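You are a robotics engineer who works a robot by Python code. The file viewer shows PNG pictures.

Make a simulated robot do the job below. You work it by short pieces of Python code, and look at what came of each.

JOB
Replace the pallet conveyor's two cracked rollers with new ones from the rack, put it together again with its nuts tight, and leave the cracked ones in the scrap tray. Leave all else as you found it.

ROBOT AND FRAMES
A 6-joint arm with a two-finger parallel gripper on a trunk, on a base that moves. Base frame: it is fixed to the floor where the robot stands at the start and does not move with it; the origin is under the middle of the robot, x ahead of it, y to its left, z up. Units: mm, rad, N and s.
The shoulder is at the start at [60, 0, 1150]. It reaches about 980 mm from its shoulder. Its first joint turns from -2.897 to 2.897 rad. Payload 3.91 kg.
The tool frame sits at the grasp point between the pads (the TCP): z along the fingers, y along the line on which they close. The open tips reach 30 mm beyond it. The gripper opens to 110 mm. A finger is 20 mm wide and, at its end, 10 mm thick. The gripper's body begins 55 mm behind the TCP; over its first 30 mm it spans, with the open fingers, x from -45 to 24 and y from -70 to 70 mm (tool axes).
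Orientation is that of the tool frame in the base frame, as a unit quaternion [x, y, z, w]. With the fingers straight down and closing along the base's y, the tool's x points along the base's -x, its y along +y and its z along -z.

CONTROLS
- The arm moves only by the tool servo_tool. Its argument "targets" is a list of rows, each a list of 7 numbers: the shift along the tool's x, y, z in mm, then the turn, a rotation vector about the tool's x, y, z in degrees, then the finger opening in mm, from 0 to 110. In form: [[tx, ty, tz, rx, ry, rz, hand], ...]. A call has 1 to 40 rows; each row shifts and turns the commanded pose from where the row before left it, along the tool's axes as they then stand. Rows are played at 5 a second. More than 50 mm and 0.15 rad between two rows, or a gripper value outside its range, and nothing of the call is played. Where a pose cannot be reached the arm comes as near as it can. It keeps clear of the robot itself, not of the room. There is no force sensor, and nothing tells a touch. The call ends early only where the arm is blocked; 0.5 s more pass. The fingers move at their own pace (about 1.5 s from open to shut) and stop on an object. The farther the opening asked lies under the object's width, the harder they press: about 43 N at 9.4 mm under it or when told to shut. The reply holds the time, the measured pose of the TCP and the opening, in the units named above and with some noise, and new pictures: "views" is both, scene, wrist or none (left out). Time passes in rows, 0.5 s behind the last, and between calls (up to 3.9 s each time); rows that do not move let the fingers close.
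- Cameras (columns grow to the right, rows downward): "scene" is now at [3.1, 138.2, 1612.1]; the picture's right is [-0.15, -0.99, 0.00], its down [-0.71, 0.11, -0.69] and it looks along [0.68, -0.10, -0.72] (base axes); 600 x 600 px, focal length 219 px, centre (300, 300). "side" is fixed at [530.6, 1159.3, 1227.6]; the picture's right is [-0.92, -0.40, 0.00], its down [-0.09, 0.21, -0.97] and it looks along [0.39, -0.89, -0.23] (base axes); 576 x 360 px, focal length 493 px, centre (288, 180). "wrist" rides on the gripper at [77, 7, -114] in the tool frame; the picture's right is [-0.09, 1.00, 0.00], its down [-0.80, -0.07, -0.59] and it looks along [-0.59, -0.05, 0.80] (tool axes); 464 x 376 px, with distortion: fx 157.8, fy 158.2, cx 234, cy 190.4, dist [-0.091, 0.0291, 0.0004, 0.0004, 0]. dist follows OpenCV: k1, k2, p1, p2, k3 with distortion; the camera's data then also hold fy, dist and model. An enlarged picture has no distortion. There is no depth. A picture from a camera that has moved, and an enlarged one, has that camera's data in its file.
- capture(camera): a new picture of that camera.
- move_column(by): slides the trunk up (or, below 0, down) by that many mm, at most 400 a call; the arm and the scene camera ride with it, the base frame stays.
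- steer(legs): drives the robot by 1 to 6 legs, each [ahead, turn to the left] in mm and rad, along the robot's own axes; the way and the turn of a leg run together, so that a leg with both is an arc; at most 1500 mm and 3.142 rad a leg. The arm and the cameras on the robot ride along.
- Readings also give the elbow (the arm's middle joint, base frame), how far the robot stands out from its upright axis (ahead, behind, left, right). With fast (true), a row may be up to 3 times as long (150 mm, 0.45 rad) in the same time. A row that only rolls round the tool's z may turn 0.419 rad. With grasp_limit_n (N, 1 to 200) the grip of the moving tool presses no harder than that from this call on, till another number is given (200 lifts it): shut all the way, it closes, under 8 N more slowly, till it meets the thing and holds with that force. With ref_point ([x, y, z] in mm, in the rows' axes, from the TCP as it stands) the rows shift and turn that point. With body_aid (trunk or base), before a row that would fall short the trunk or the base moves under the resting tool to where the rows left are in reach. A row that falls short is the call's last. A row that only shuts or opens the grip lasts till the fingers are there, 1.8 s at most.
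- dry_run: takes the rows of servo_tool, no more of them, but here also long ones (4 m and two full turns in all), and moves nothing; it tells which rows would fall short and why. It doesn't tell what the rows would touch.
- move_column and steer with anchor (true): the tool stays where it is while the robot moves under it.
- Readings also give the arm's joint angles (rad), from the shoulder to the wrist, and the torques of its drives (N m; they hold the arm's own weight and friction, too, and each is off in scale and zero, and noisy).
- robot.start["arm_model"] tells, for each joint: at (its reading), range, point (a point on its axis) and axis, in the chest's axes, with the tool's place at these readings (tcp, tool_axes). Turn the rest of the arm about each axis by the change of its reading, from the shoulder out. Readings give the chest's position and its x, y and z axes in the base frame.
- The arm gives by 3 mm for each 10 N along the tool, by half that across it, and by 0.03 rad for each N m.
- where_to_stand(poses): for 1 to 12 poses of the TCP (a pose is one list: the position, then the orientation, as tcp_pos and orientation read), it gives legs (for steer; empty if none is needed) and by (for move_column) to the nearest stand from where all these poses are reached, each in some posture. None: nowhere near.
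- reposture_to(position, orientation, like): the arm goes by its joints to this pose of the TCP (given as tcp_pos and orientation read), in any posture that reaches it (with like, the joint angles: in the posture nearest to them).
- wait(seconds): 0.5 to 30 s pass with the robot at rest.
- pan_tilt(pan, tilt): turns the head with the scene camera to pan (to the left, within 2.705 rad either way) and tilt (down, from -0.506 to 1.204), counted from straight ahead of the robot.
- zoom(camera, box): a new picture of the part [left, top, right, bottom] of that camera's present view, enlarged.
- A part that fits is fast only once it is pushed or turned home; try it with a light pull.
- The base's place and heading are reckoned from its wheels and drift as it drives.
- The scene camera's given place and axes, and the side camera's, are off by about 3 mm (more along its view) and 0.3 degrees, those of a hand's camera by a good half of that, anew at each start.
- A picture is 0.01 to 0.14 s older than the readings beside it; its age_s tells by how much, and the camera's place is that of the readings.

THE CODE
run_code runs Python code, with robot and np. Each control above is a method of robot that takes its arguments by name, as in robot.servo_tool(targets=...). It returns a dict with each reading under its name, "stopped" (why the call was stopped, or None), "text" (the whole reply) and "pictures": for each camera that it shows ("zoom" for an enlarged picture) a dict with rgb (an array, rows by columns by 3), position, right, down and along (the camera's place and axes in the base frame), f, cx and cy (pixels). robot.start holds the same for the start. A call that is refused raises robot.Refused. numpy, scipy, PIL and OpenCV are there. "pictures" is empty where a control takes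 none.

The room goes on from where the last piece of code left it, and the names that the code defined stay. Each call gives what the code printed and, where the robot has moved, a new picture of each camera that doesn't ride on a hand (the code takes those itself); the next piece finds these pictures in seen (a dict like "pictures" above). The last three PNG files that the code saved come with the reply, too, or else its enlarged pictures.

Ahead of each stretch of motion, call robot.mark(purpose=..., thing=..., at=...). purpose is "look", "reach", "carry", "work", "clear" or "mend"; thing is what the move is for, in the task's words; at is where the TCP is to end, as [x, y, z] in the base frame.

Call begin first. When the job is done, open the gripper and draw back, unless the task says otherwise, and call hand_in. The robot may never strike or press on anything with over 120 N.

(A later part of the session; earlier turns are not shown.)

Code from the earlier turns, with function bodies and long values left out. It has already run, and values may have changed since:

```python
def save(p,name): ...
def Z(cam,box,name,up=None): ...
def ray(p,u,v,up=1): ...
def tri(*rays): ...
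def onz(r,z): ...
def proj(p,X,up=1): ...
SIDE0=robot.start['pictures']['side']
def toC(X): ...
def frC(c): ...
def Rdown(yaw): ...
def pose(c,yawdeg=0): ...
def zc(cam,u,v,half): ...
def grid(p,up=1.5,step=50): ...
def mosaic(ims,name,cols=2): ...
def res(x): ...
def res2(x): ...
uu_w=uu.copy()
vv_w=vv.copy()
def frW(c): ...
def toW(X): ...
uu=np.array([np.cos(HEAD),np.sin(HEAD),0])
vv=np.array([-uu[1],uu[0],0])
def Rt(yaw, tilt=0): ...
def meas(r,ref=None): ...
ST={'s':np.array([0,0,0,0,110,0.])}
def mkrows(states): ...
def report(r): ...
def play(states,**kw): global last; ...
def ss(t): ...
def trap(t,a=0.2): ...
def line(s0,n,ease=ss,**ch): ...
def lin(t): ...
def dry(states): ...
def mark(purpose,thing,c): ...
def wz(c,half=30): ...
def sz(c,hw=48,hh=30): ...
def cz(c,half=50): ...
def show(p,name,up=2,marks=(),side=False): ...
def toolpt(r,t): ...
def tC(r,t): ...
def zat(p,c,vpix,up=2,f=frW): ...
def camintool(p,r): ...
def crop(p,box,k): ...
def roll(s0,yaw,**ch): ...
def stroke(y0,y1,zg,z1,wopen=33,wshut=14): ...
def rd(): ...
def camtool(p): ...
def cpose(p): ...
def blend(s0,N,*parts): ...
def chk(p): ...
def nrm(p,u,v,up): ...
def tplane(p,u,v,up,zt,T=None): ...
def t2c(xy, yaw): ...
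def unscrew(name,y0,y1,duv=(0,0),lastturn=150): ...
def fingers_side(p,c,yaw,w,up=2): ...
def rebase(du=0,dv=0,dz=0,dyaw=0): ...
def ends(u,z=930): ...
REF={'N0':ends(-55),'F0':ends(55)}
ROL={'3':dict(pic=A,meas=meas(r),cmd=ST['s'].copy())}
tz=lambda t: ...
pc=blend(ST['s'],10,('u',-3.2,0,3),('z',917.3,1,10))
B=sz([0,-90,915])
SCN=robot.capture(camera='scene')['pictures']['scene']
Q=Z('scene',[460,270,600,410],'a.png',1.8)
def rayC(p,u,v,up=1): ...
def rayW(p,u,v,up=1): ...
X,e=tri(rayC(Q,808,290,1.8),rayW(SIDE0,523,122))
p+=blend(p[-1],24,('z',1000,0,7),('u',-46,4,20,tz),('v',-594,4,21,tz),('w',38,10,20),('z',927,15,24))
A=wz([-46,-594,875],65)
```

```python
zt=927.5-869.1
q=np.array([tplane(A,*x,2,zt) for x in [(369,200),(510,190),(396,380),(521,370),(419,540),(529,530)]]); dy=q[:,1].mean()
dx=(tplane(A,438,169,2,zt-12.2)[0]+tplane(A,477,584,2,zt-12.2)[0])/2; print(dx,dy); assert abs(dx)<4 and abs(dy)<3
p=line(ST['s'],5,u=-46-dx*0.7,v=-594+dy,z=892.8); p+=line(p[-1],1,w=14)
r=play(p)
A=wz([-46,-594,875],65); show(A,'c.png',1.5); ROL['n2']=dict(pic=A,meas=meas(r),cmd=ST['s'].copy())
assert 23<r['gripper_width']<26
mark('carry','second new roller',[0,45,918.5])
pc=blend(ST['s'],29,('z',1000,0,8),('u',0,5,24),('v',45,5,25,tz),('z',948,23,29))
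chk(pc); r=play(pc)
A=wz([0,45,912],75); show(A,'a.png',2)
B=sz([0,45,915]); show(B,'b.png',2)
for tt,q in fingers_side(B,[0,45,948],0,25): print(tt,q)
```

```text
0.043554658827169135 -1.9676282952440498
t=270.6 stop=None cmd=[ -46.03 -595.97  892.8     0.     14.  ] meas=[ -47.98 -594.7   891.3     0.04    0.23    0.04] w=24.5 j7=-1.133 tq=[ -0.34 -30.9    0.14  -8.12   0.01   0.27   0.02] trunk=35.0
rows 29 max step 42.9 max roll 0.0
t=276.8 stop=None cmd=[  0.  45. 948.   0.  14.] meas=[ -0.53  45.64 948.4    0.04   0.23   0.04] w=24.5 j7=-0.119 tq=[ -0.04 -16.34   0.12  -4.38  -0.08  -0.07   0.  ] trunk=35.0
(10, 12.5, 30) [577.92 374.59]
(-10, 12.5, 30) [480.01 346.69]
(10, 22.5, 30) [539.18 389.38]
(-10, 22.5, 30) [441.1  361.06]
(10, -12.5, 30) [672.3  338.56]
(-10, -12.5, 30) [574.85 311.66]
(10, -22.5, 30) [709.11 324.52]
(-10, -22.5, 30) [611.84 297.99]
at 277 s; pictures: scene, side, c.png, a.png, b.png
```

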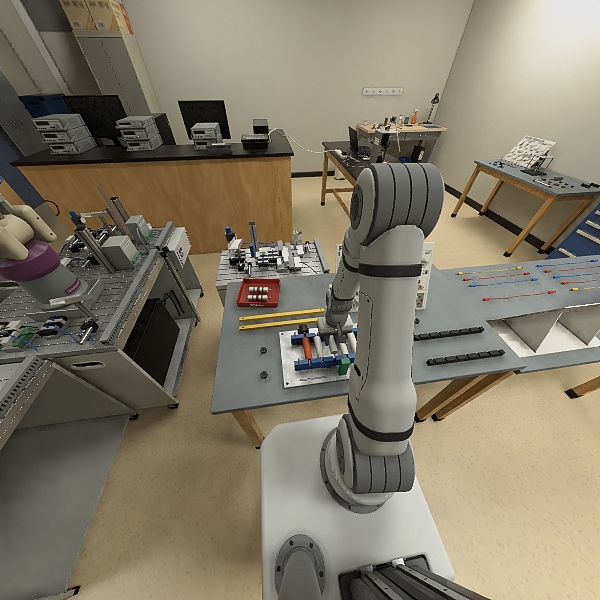

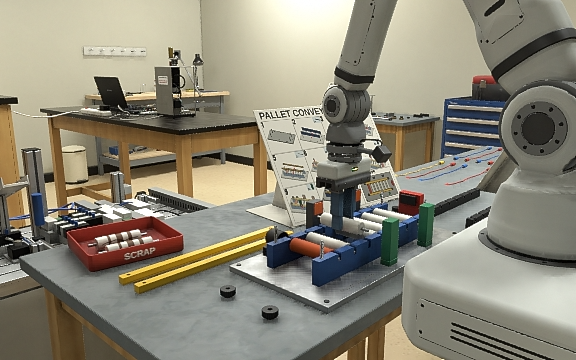

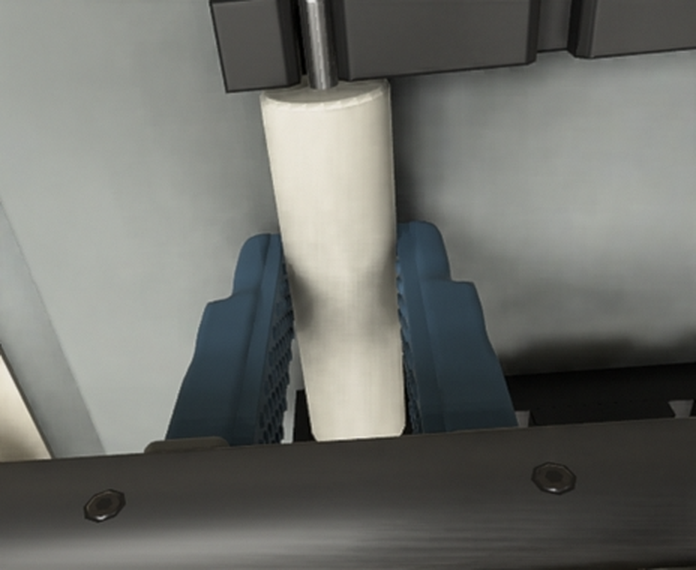

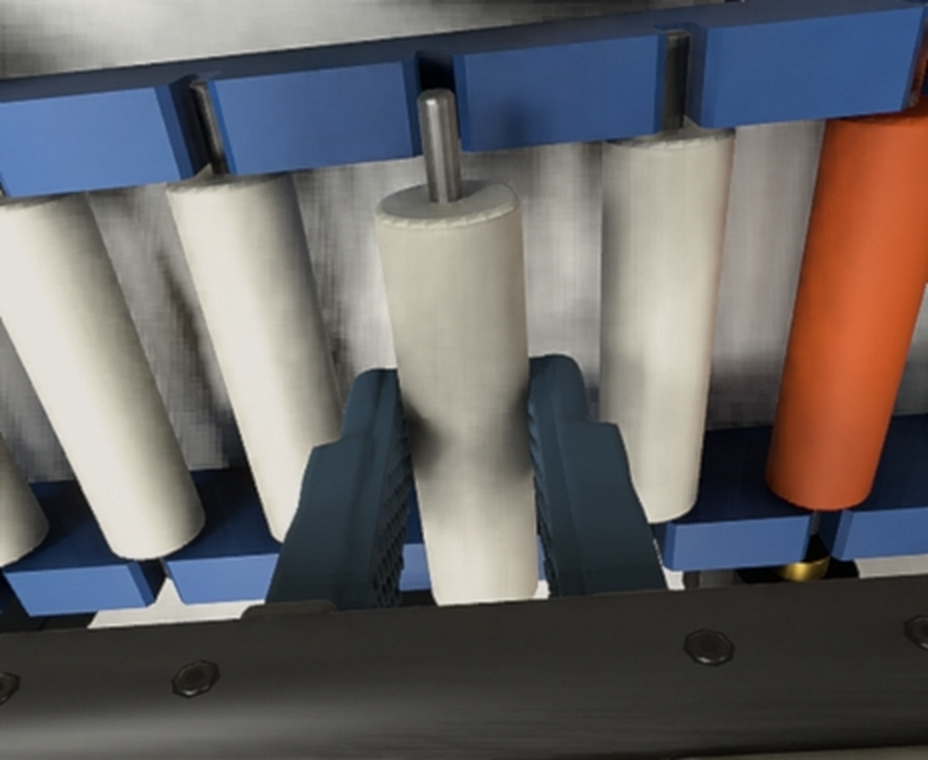

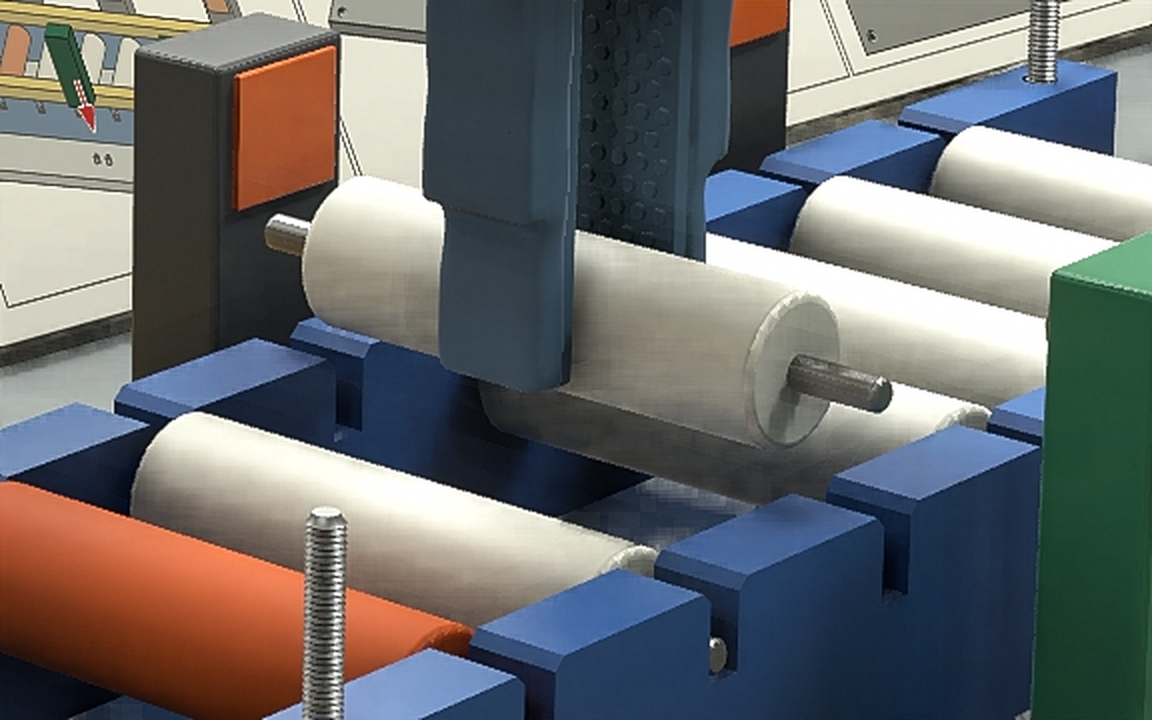

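```python
f=np.array([tplane(A,375,212,2,23),tplane(A,521,199,2,23),tplane(A,450,228,2,23-12.7)]); ax=tplane(A,435,92,2,21); print(f,ax)
zt=948.3-905.6
q=np.array([tplane(A,*x,2,zt) for x in [(402,62),(412,158),(464,54),(470,149),(674,524),(676,570),(811,516)]]); print(q)
for u_ in (-61,61): print(proj(B,frW([u_,45,925.3]),2),proj(B,frW([u_,45,894.5]),2))
xr=f[:,0].mean()-44.5; xs=((q[1,0]+q[3,0])/2+q[4,0])/2; dx=xs-xr; dy=q[:4,1].mean()-ax[1]
print(dx,dy); assert abs(dx)<4 and abs(dy)<2
pc=blend(ST['s'],10,('u',-dx,0,3),('v',45+dy,0,3),('z',916.3,1,10))
r=play(pc)
A=wz([0,45,900],65); show(A,'a.png',2)
B=sz([0,45,915]); show(B,'b.png',2)
```

```text
[[ 42.77 -12.35  23.  ]
 [ 42.71  12.8   23.  ]
 [ 42.66   0.84  10.3 ]] [60.39  0.1  21.  ]
[[ 62.62  -6.24  42.7 ]
 [ 46.75  -6.53  42.7 ]
 [ 62.87   4.81  42.7 ]
 [ 47.36   4.55  42.7 ]
 [-46.15  49.24  42.7 ]
 [-62.03  50.9   42.7 ]
 [-46.64  83.91  42.7 ]]
[889.36 385.41] [881.94 572.08]
[291.27 221.36] [288.65 393.95]
2.2347691505541754 -0.9551964914234312
t=279.0 stop=None cmd=[ -2.23  44.04 916.3    0.    14.  ] meas=[ -2.22  44.16 917.8    0.04   0.23   0.04] w=24.5 j7=-0.126 tq=[  0.01 -15.67  -0.27  -4.04   0.    -0.1    0.03] trunk=35.0
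at 279 s; pictures: scene, side, a.png, b.png
```

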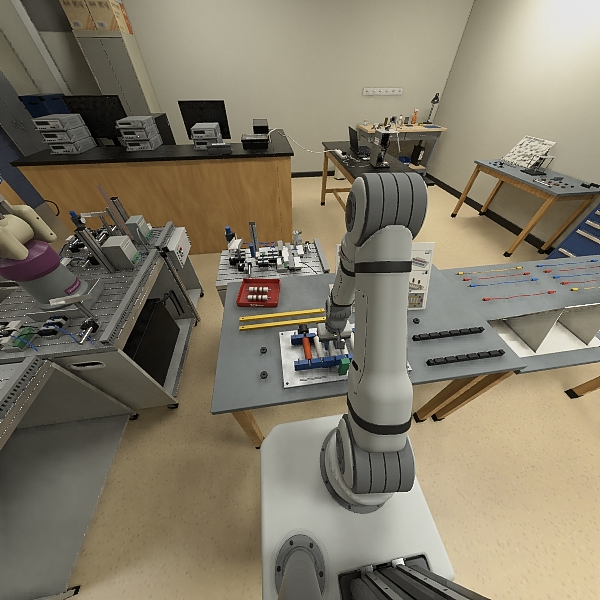

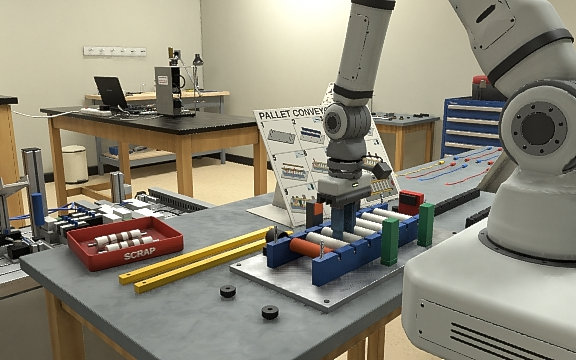

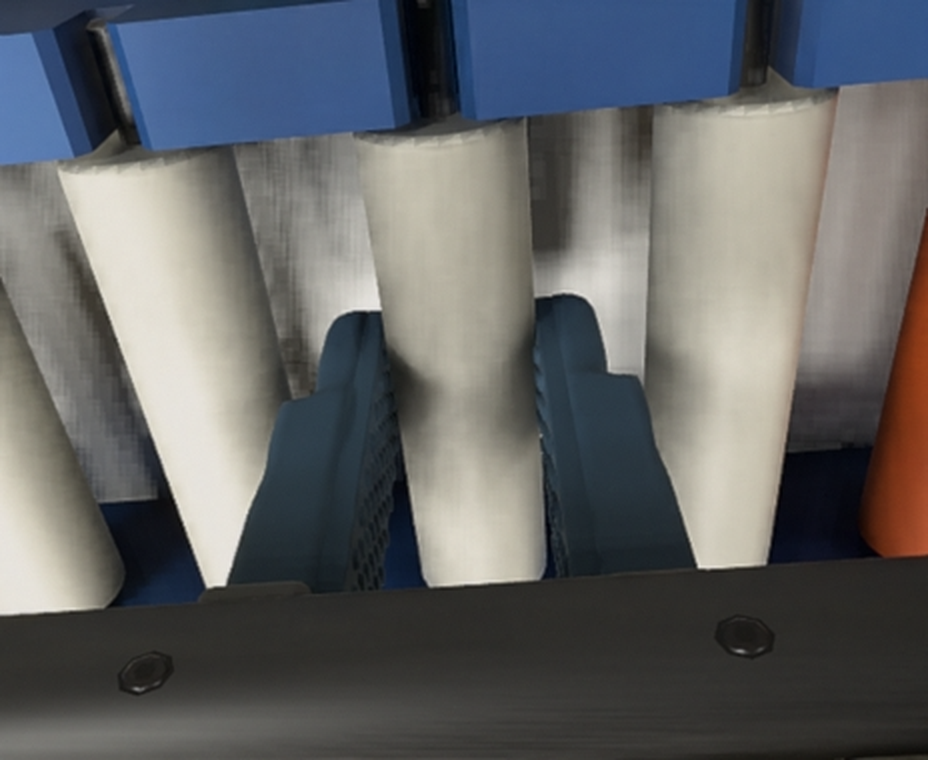

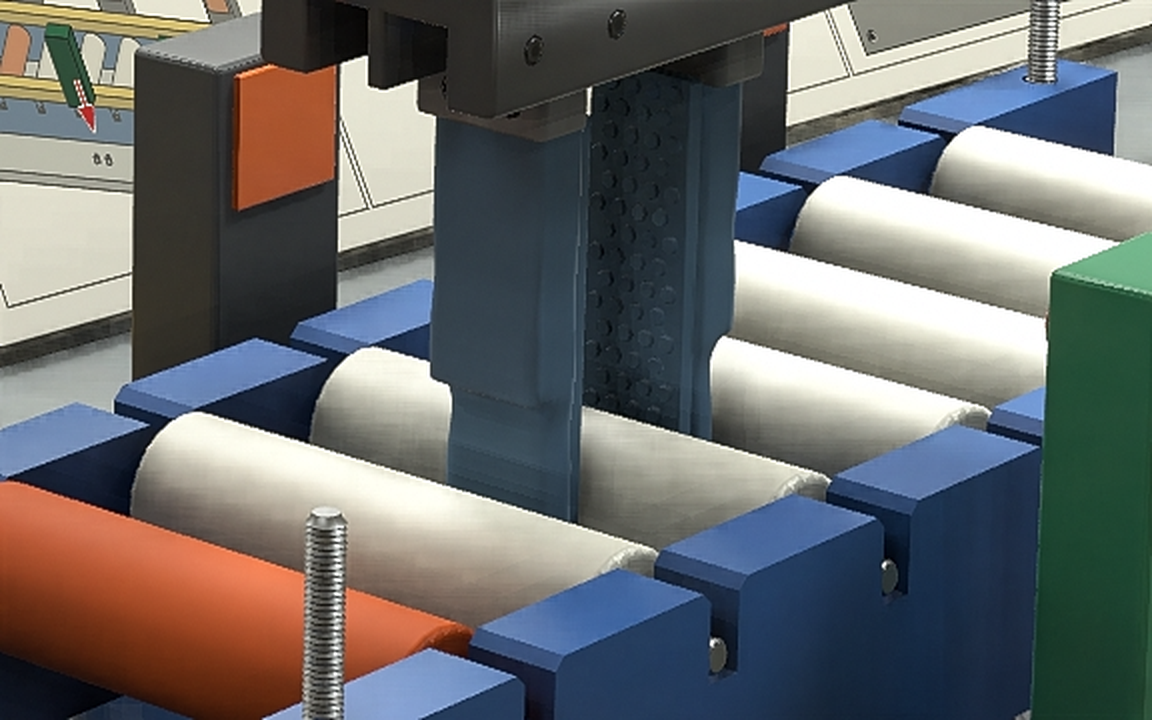

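```python
mark('reach','far rail',[161.7,192.4,882])
p=line(ST['s'],1,w=35)
p+=blend(p[-1],19,('z',995,0,7),('u',161.7,4,15),('v',192.4,4,15),('yaw',-90,4,18,lambda t:trap(t,0.2)),('w',28,8,14),('z',908,12,19))
chk(p); r=play(p)
A=wz([162,210,863],70); show(A,'a.png',2)
B=sz([162,195,875]); show(B,'b.png',2)
for tt,q in fingers_side(B,[161.7,192.4,908],-90,28): print(tt,q)
C=sz([0,0,900],96,60); show(C,'c.png',2)
```

```text
rows 20 max step 30.1 max roll 8.0
t=283.8 stop=None cmd=[161.7 192.4 908.  -90.   28. ] meas=[161.61 190.9  908.2  -89.88  -0.15   0.38] w=29.1 j7=1.759 tq=[  0.36 -22.58   0.03  -6.19  -0.03  -0.16  -0.01] trunk=35.0
(10, 14.0, 30) [487.68 333.52]
(-10, 14.0, 30) [581.15 303.01]
(10, 24.0, 30) [449.85 318.7 ]
(-10, 24.0, 30) [543.22 288.6 ]
(10, -14.0, 30) [596.43 376.11]
(-10, -14.0, 30) [690.15 344.39]
(10, -24.0, 30) [636.31 391.73]
(-10, -24.0, 30) [730.11 359.57]
at 284 s; pictures: scene, side, a.png, b.png, c.png
```

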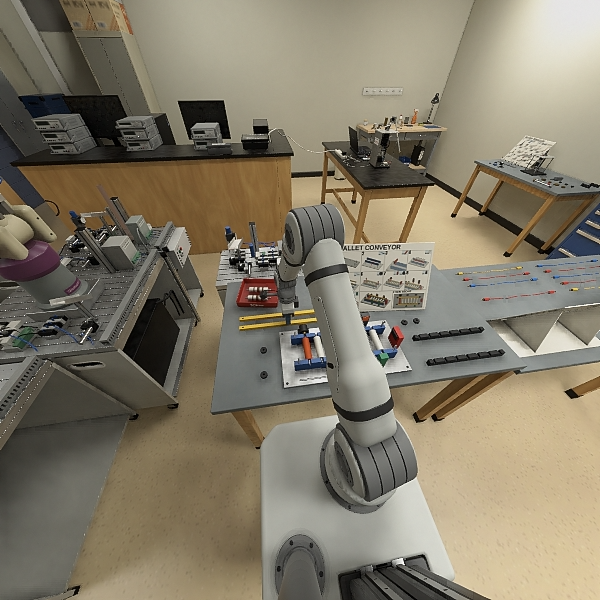

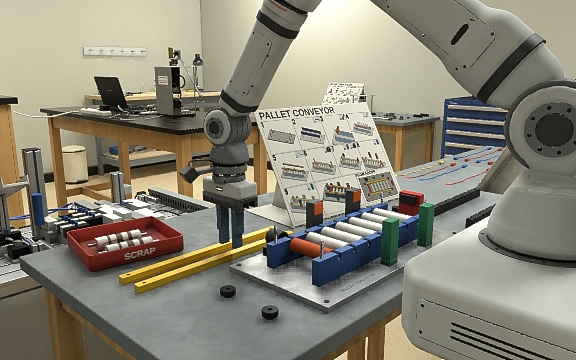

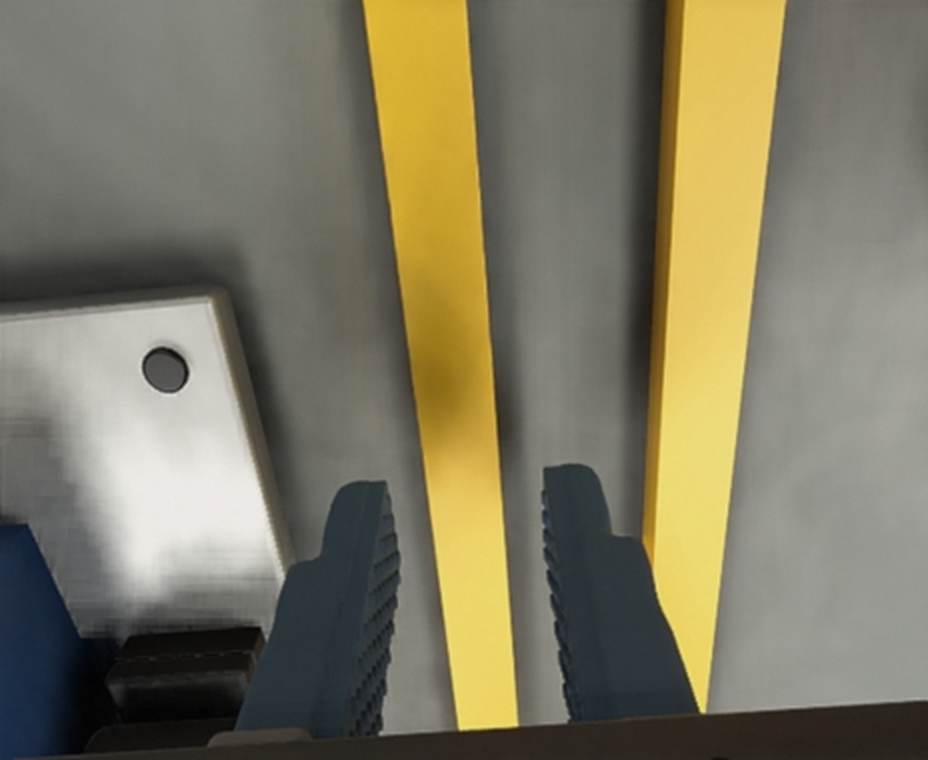

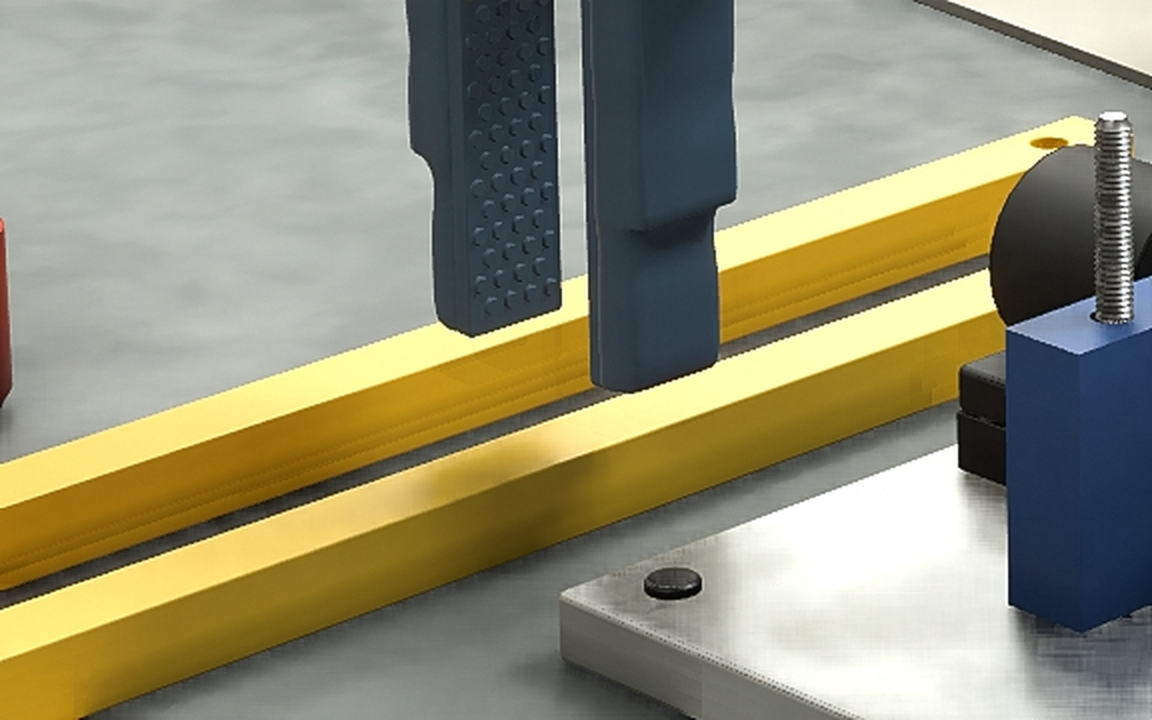

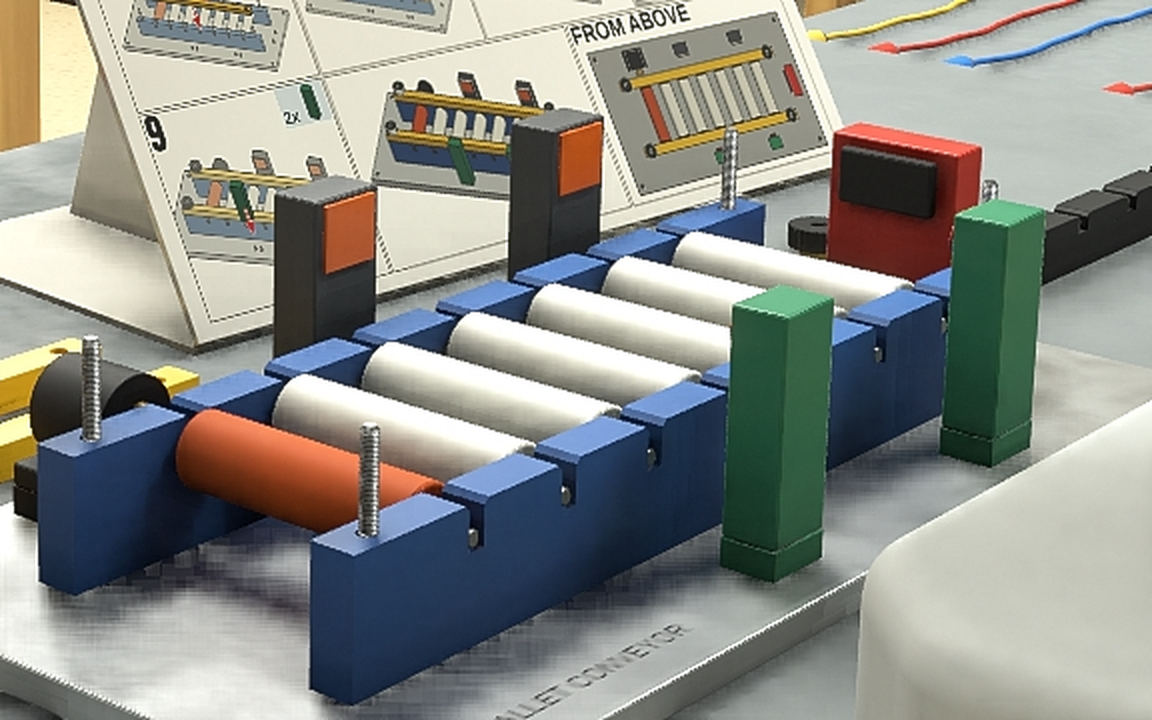

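```python
zt=908-863.6
L=np.array([tplane(A,*q,2,zt) for q in [(362,0),(396,250),(426,480),(458,730)]]); Rr=np.array([tplane(A,*q,2,zt) for q in [(467,0),(485,250),(500,480),(518,728)]])
print(L,Rr,sep='\n'); dy=(L[:,1].mean()+Rr[:,1].mean())/2; print(dy); assert abs(dy)<3
p=line(ST['s'],5,u=161.7+dy,v=193,z=882.5); p+=line(p[-1],1,w=5)
r=play(p); assert 14<r['gripper_width']<16.5
mark('carry','far rail',[55,-17,938.3])
pc=blend(ST['s'],23,('z',1003,0,8),('u',55,6,18),('v',-18,4,18),('z',975,17,23))
chk(pc); r=play(pc)
e=ends(55); show(e[0],'a.png',2); show(e[1],'b.png',2)
C=cz([55,174.5,935],50); show(C,'c.png',1.8)
A=wz([55,0,940],80)
```

```text
[[ 83.35  -9.06  44.4 ]
 [ 47.65  -8.82  44.4 ]
 [  2.23  -8.77  44.4 ]
 [-70.76  -8.85  44.4 ]]
[[ 81.94   6.99  44.4 ]
 [ 46.24   7.09  44.4 ]
 [  0.84   6.88  44.4 ]
 [-71.44   7.03  44.4 ]]
-0.9395960326442365
t=285.7 stop=None cmd=[160.76 193.   882.5  -90.     5.  ] meas=[158.69 193.02 882.9  -89.88  -0.06   0.32] w=15.2 j7=1.763 tq=[  0.22 -22.73  -0.21  -5.77   0.01  -0.08  -0.02] trunk=35.0
rows 23 max step 26.0 max roll 0.0
t=290.7 stop=None cmd=[ 55. -18. 975. -90.   5.] meas=[ 55.08 -17.26 977.7  -89.88  -0.16  -0.03] w=15.1 j7=1.339 tq=[  0.51 -18.1   -0.29  -6.65   0.01  -0.05   0.  ] trunk=35.0
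at 291 s; pictures: scene, side, a.png, b.png, c.png
```

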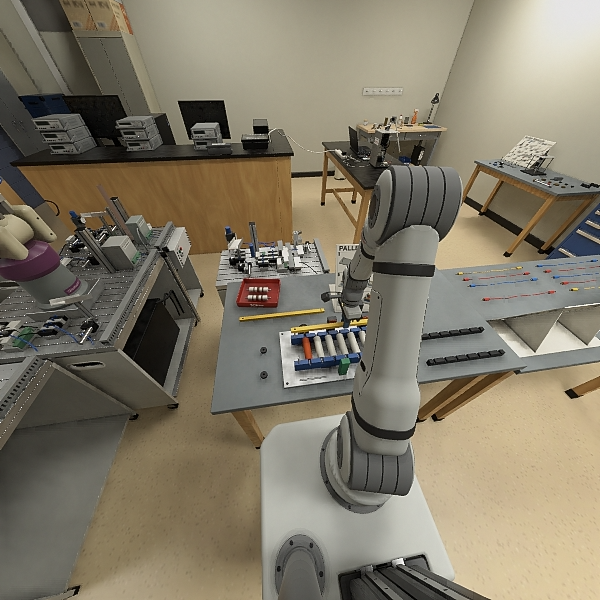

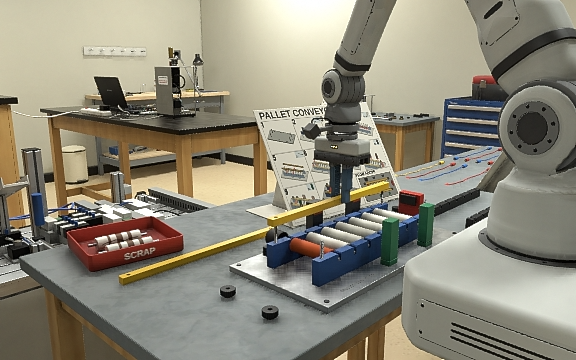

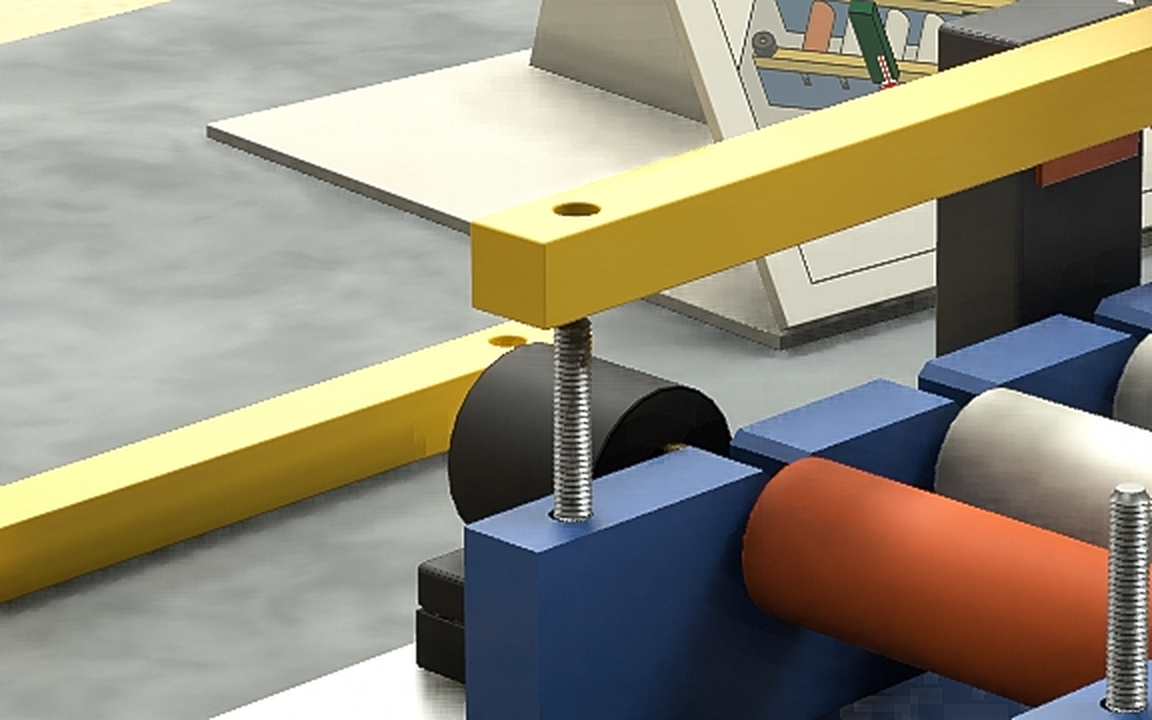

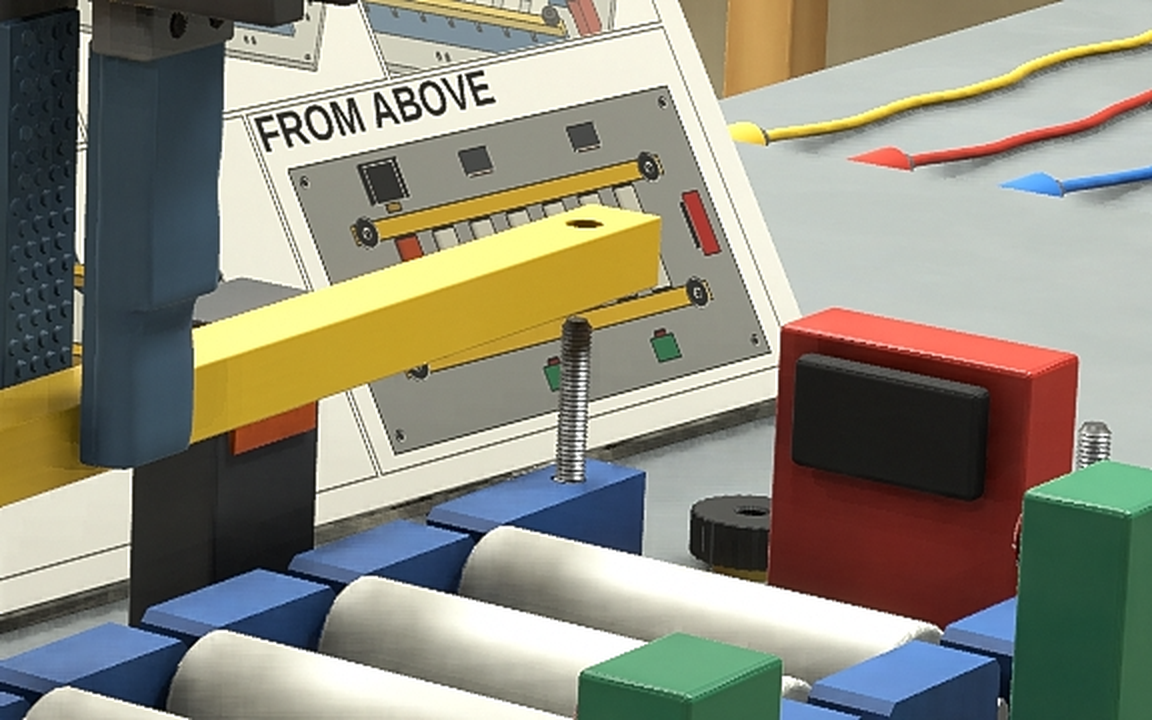

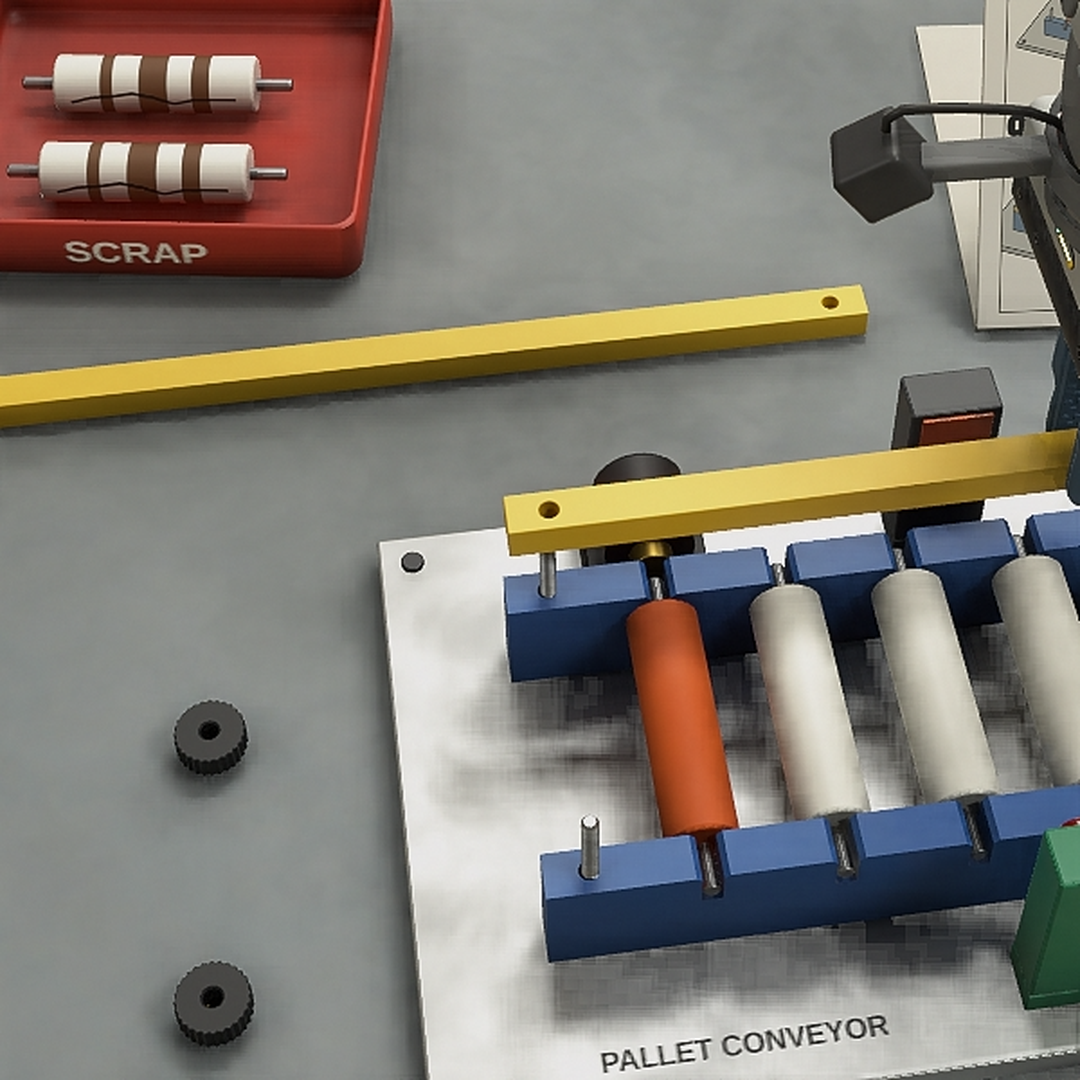

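```python
pc=blend(ST['s'],5,('u',55.5,0,2),('v',-17.4,0,2),('yaw',-89.85,0,2,ss),('z',963,0,5))
r=play(pc)
e=ends(55); show(e[0],'a.png',2); show(e[1],'b.png',2)
```

```text
t=292.2 stop=None cmd=[ 55.5  -17.4  963.   -89.85   5.  ] meas=[ 55.9  -17.17 963.7  -89.88  -0.22  -0.12] w=15.1 j7=1.342 tq=[  0.48 -18.07  -0.09  -6.28   0.06   0.     0.04] trunk=35.0
at 292 s; pictures: scene, side, a.png, b.png
```

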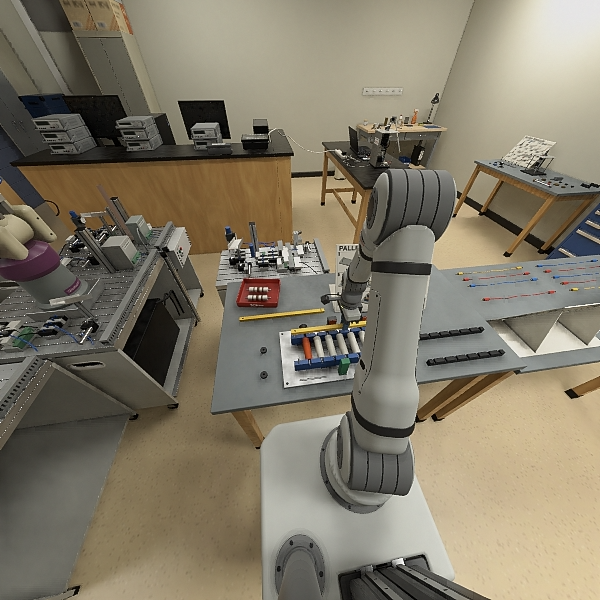

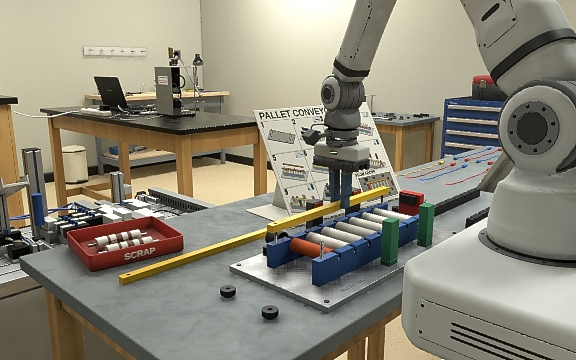

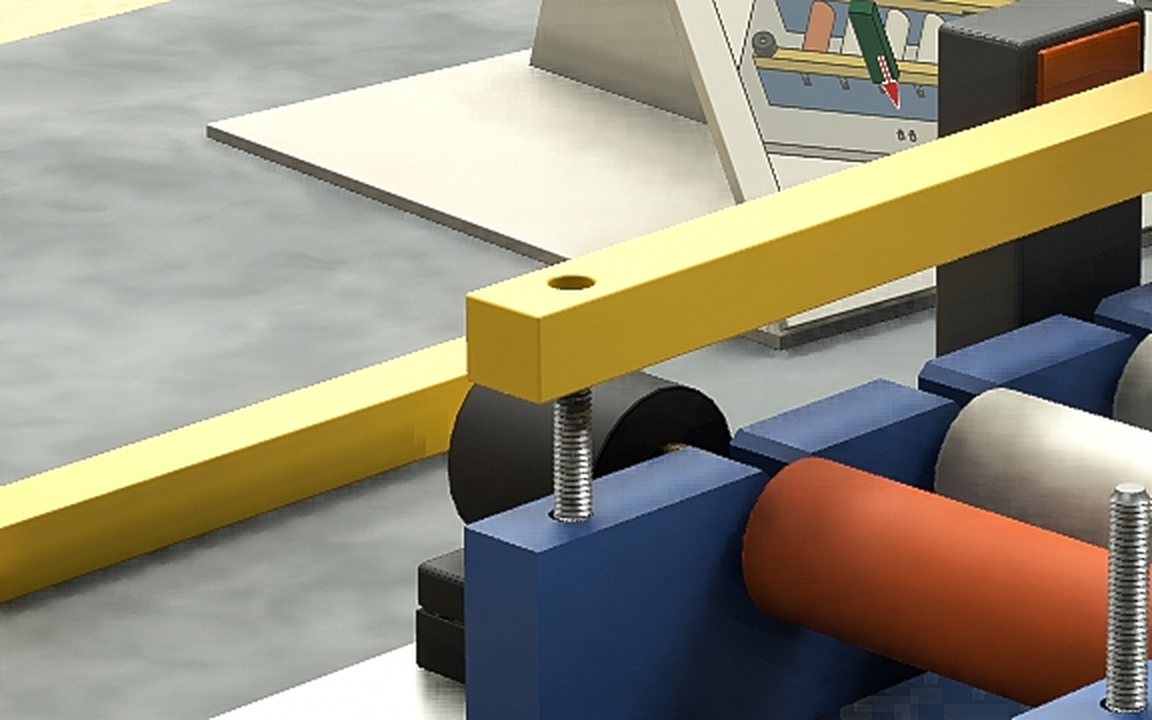

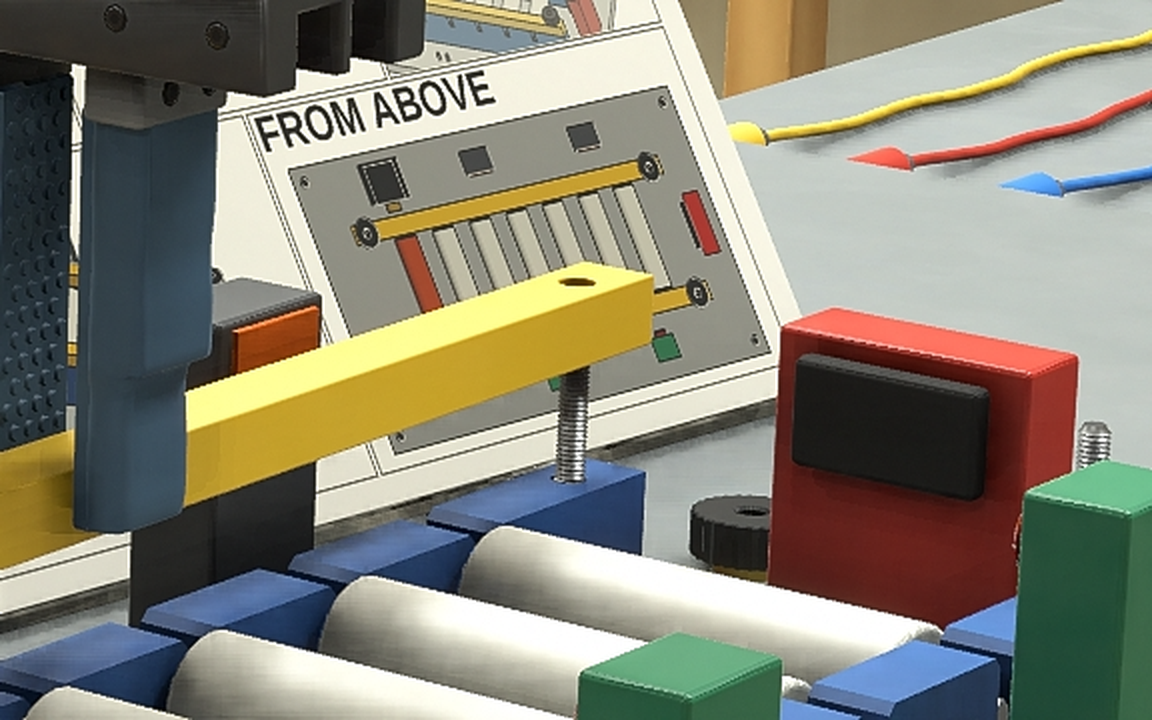

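```python
r=play(line(ST['s'],6,z=937.3))
e=ends(55); mosaic([grid(x,1.2) for x in (REF['F0'][0],e[0],REF['F0'][1],e[1])],'a.png')
```

```text
t=293.7 stop=None cmd=[ 55.5  -17.4  937.3  -89.85   5.  ] meas=[ 54.87 -16.7  940.3  -89.88  -0.19   0.13] w=15.1 j7=1.33 tq=[ -0.58 -15.88   0.04  -4.42   0.22  -0.46  -0.18] trunk=35.0
a.png tile 691 432
at 294 s; pictures: scene, side, a.png
```

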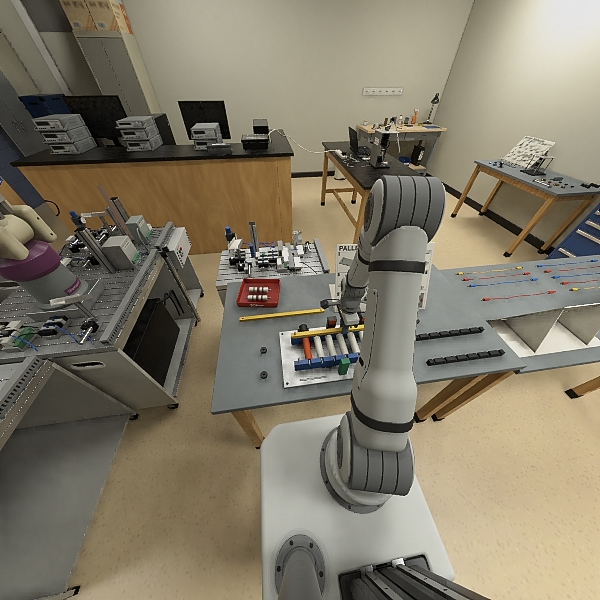

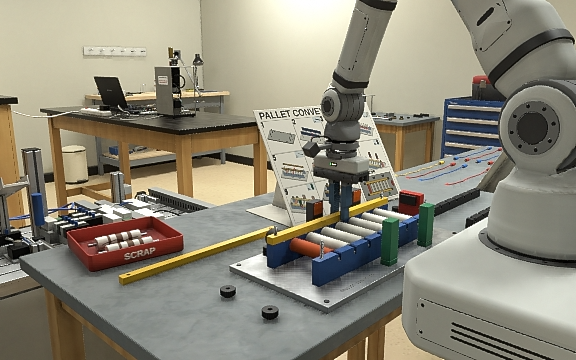

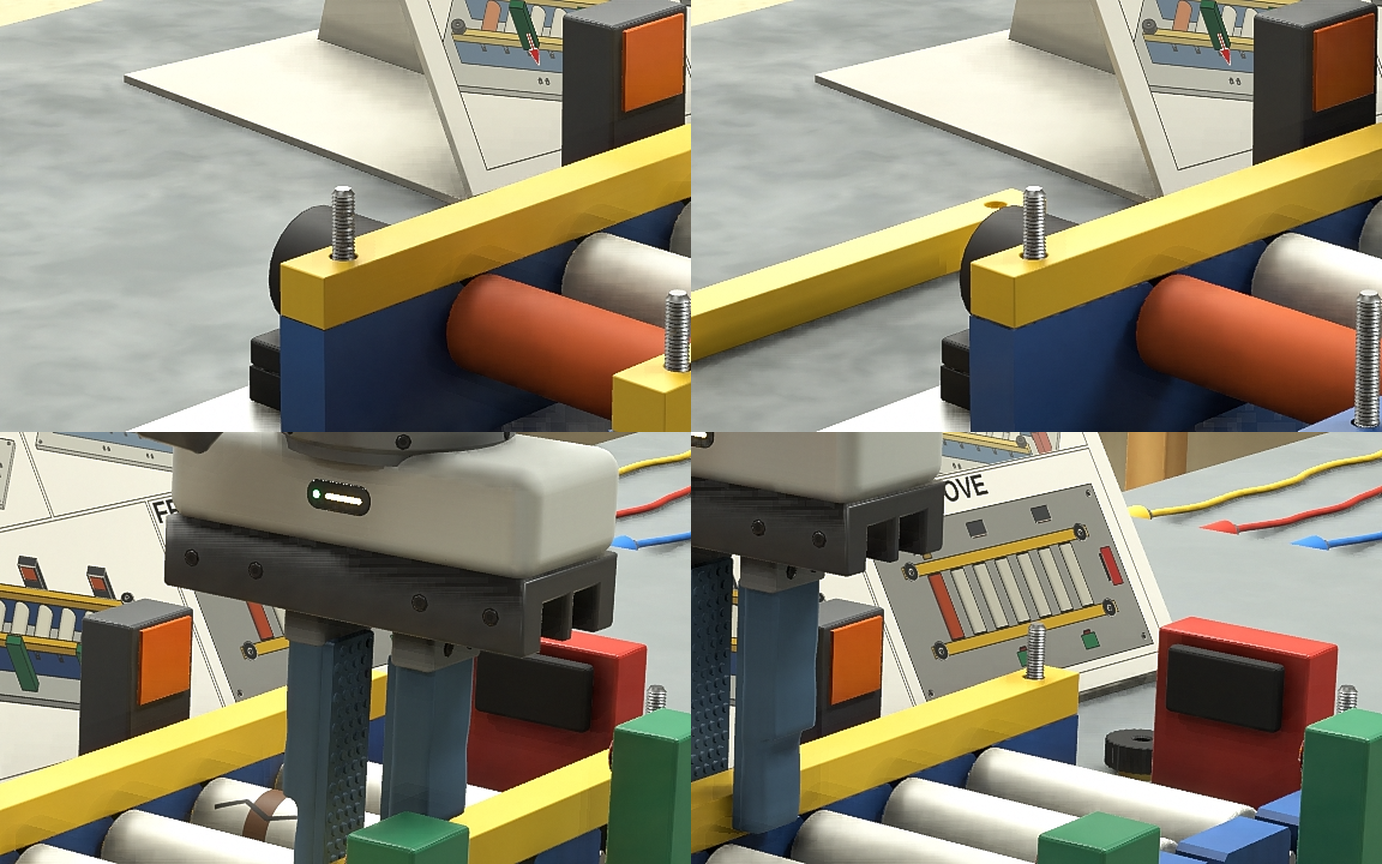

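```python
rebase(dz=1.2)
mark('reach','near rail',[210.5,193.5,882])
p=line(ST['s'],1,w=30)
p+=blend(p[-1],18,('z',1000,0,6),('u',210.5,3,14),('v',193.5,4,15),('yaw',-90,4,14),('z',908,11,18))
chk(p); r=play(p)
A=wz([211,210,863],70); show(A,'a.png',2)
B=sz([211,195,875]); show(B,'b.png',2)
for tt,q in fingers_side(B,[210.5,193.5,908],-90,30): print(tt,q)
```

```text
rows 19 max step 35.2 max roll 0.0
t=298.4 stop=None cmd=[210.5 193.5 908.  -90.   30. ] meas=[210.02 193.79 906.6  -89.88  -0.19   0.13] w=30.2 j7=1.752 tq=[  0.49 -25.13   0.04  -6.04  -0.03  -0.18  -0.02] trunk=35.0
(10, 15.0, 30) [482.69 335.28]
(-10, 15.0, 30) [575.74 306.7 ]
(10, 25.0, 30) [447.32 321.41]
(-10, 25.0, 30) [540.25 293.2 ]
(10, -15.0, 30) [591.67 378.03]
(-10, -15.0, 30) [685.08 348.29]
(10, -25.0, 30) [628.99 392.68]
(-10, -25.0, 30) [722.5  362.52]
at 298 s; pictures: scene, side, a.png, b.png
```

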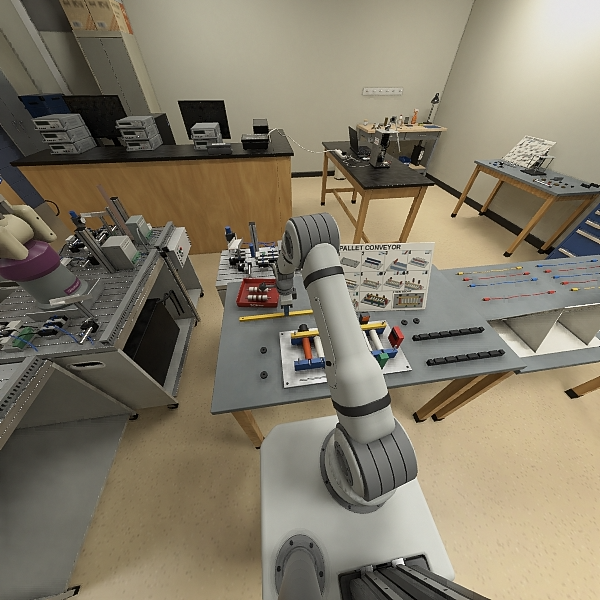

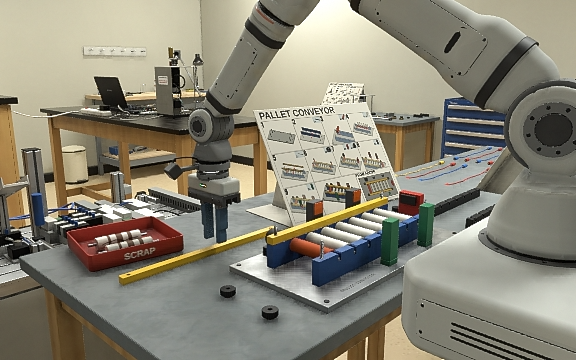

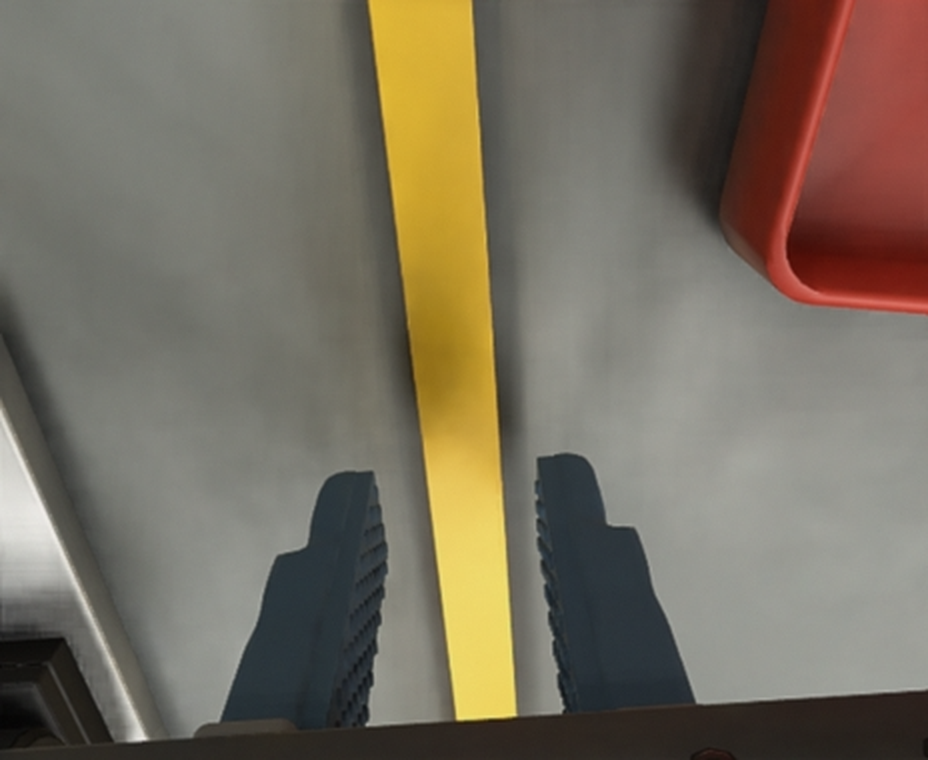

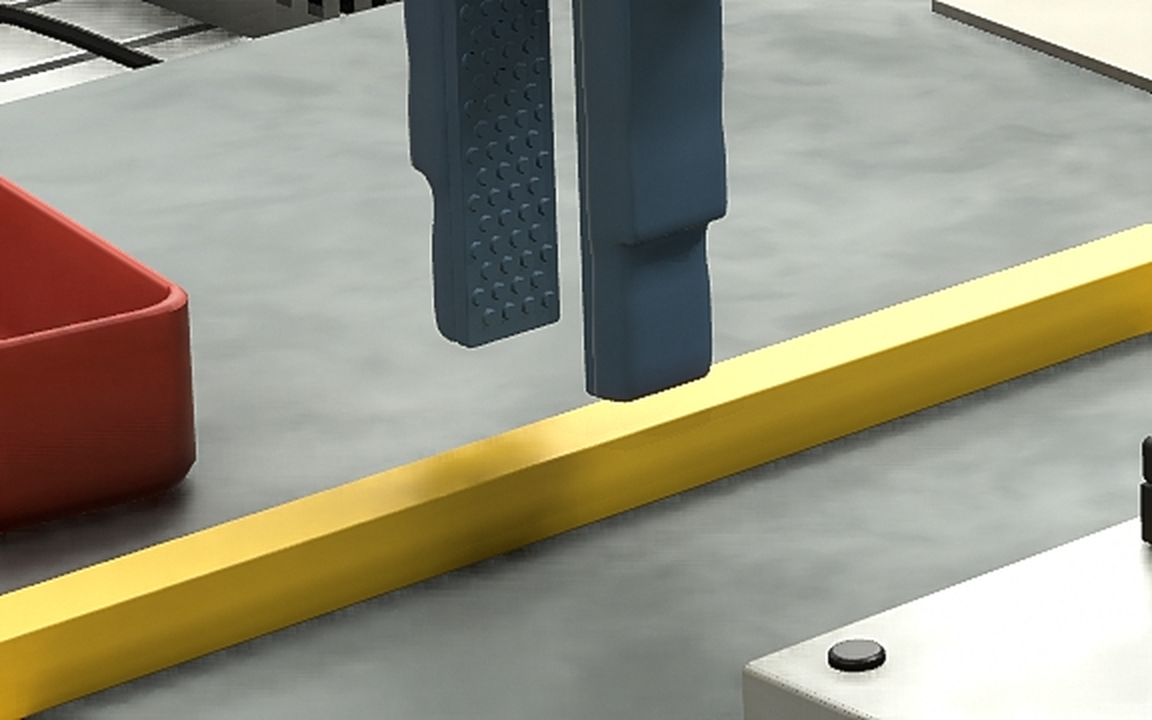

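```python
rebase(dz=-1.2)
zt=906.7-863.6
L=np.array([tplane(A,*q,2,zt) for q in [(368,0),(399,250),(426,480),(455,720)]]); Rr=np.array([tplane(A,*q,2,zt) for q in [(472,0),(488,250),(501,480),(515,717)]])
print(L,Rr,sep='\n'); dy=(L[:,1].mean()+Rr[:,1].mean())/2; print(dy); assert abs(dy)<3
p=line(ST['s'],5,u=210.5+dy,z=882.5); p+=line(p[-1],1,w=5)
r=play(p); assert 14<r['gripper_width']<16.5
mark('carry','near rail',[-55,-17,938.3])
pc=blend(ST['s'],26,('z',1003,0,8),('u',-55,5,21),('v',-17.5,5,21),('z',975,20,26))
chk(pc); r=play(pc)
e=ends(-55); show(e[0],'a.png',2); show(e[1],'b.png',2)
C=cz([-55,174.5,935],25); show(C,'c.png',1.8)
A=wz([-55,0,940],80)
```

```text
[[ 81.79  -6.77  43.1 ]
 [ 45.99  -6.69  43.1 ]
 [  0.39  -6.91  43.1 ]
 [-69.45  -7.03  43.1 ]]
[[ 80.4    9.06  43.1 ]
 [ 44.59   9.15  43.1 ]
 [ -1.01   8.91  43.1 ]
 [-69.77   8.7   43.1 ]]
1.051522441538328
t=300.3 stop=None cmd=[211.55 193.5  882.5  -90.     5.  ] meas=[209.66 192.17 882.6  -89.88  -0.19   0.13] w=15.4 j7=1.752 tq=[  0.69 -25.02  -0.03  -6.67   0.05   0.06   0.01] trunk=35.0
rows 26 max step 31.7 max roll 0.0
t=306.0 stop=None cmd=[-55.  -17.5 975.  -90.    5. ] meas=[-54.98 -17.82 975.8  -89.88  -0.19   0.13] w=15.3 j7=1.251 tq=[ -0.19 -13.38   0.11  -4.53   0.    -0.01   0.05] trunk=35.0
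at 306 s; pictures: scene, side, a.png, b.png, c.png
```

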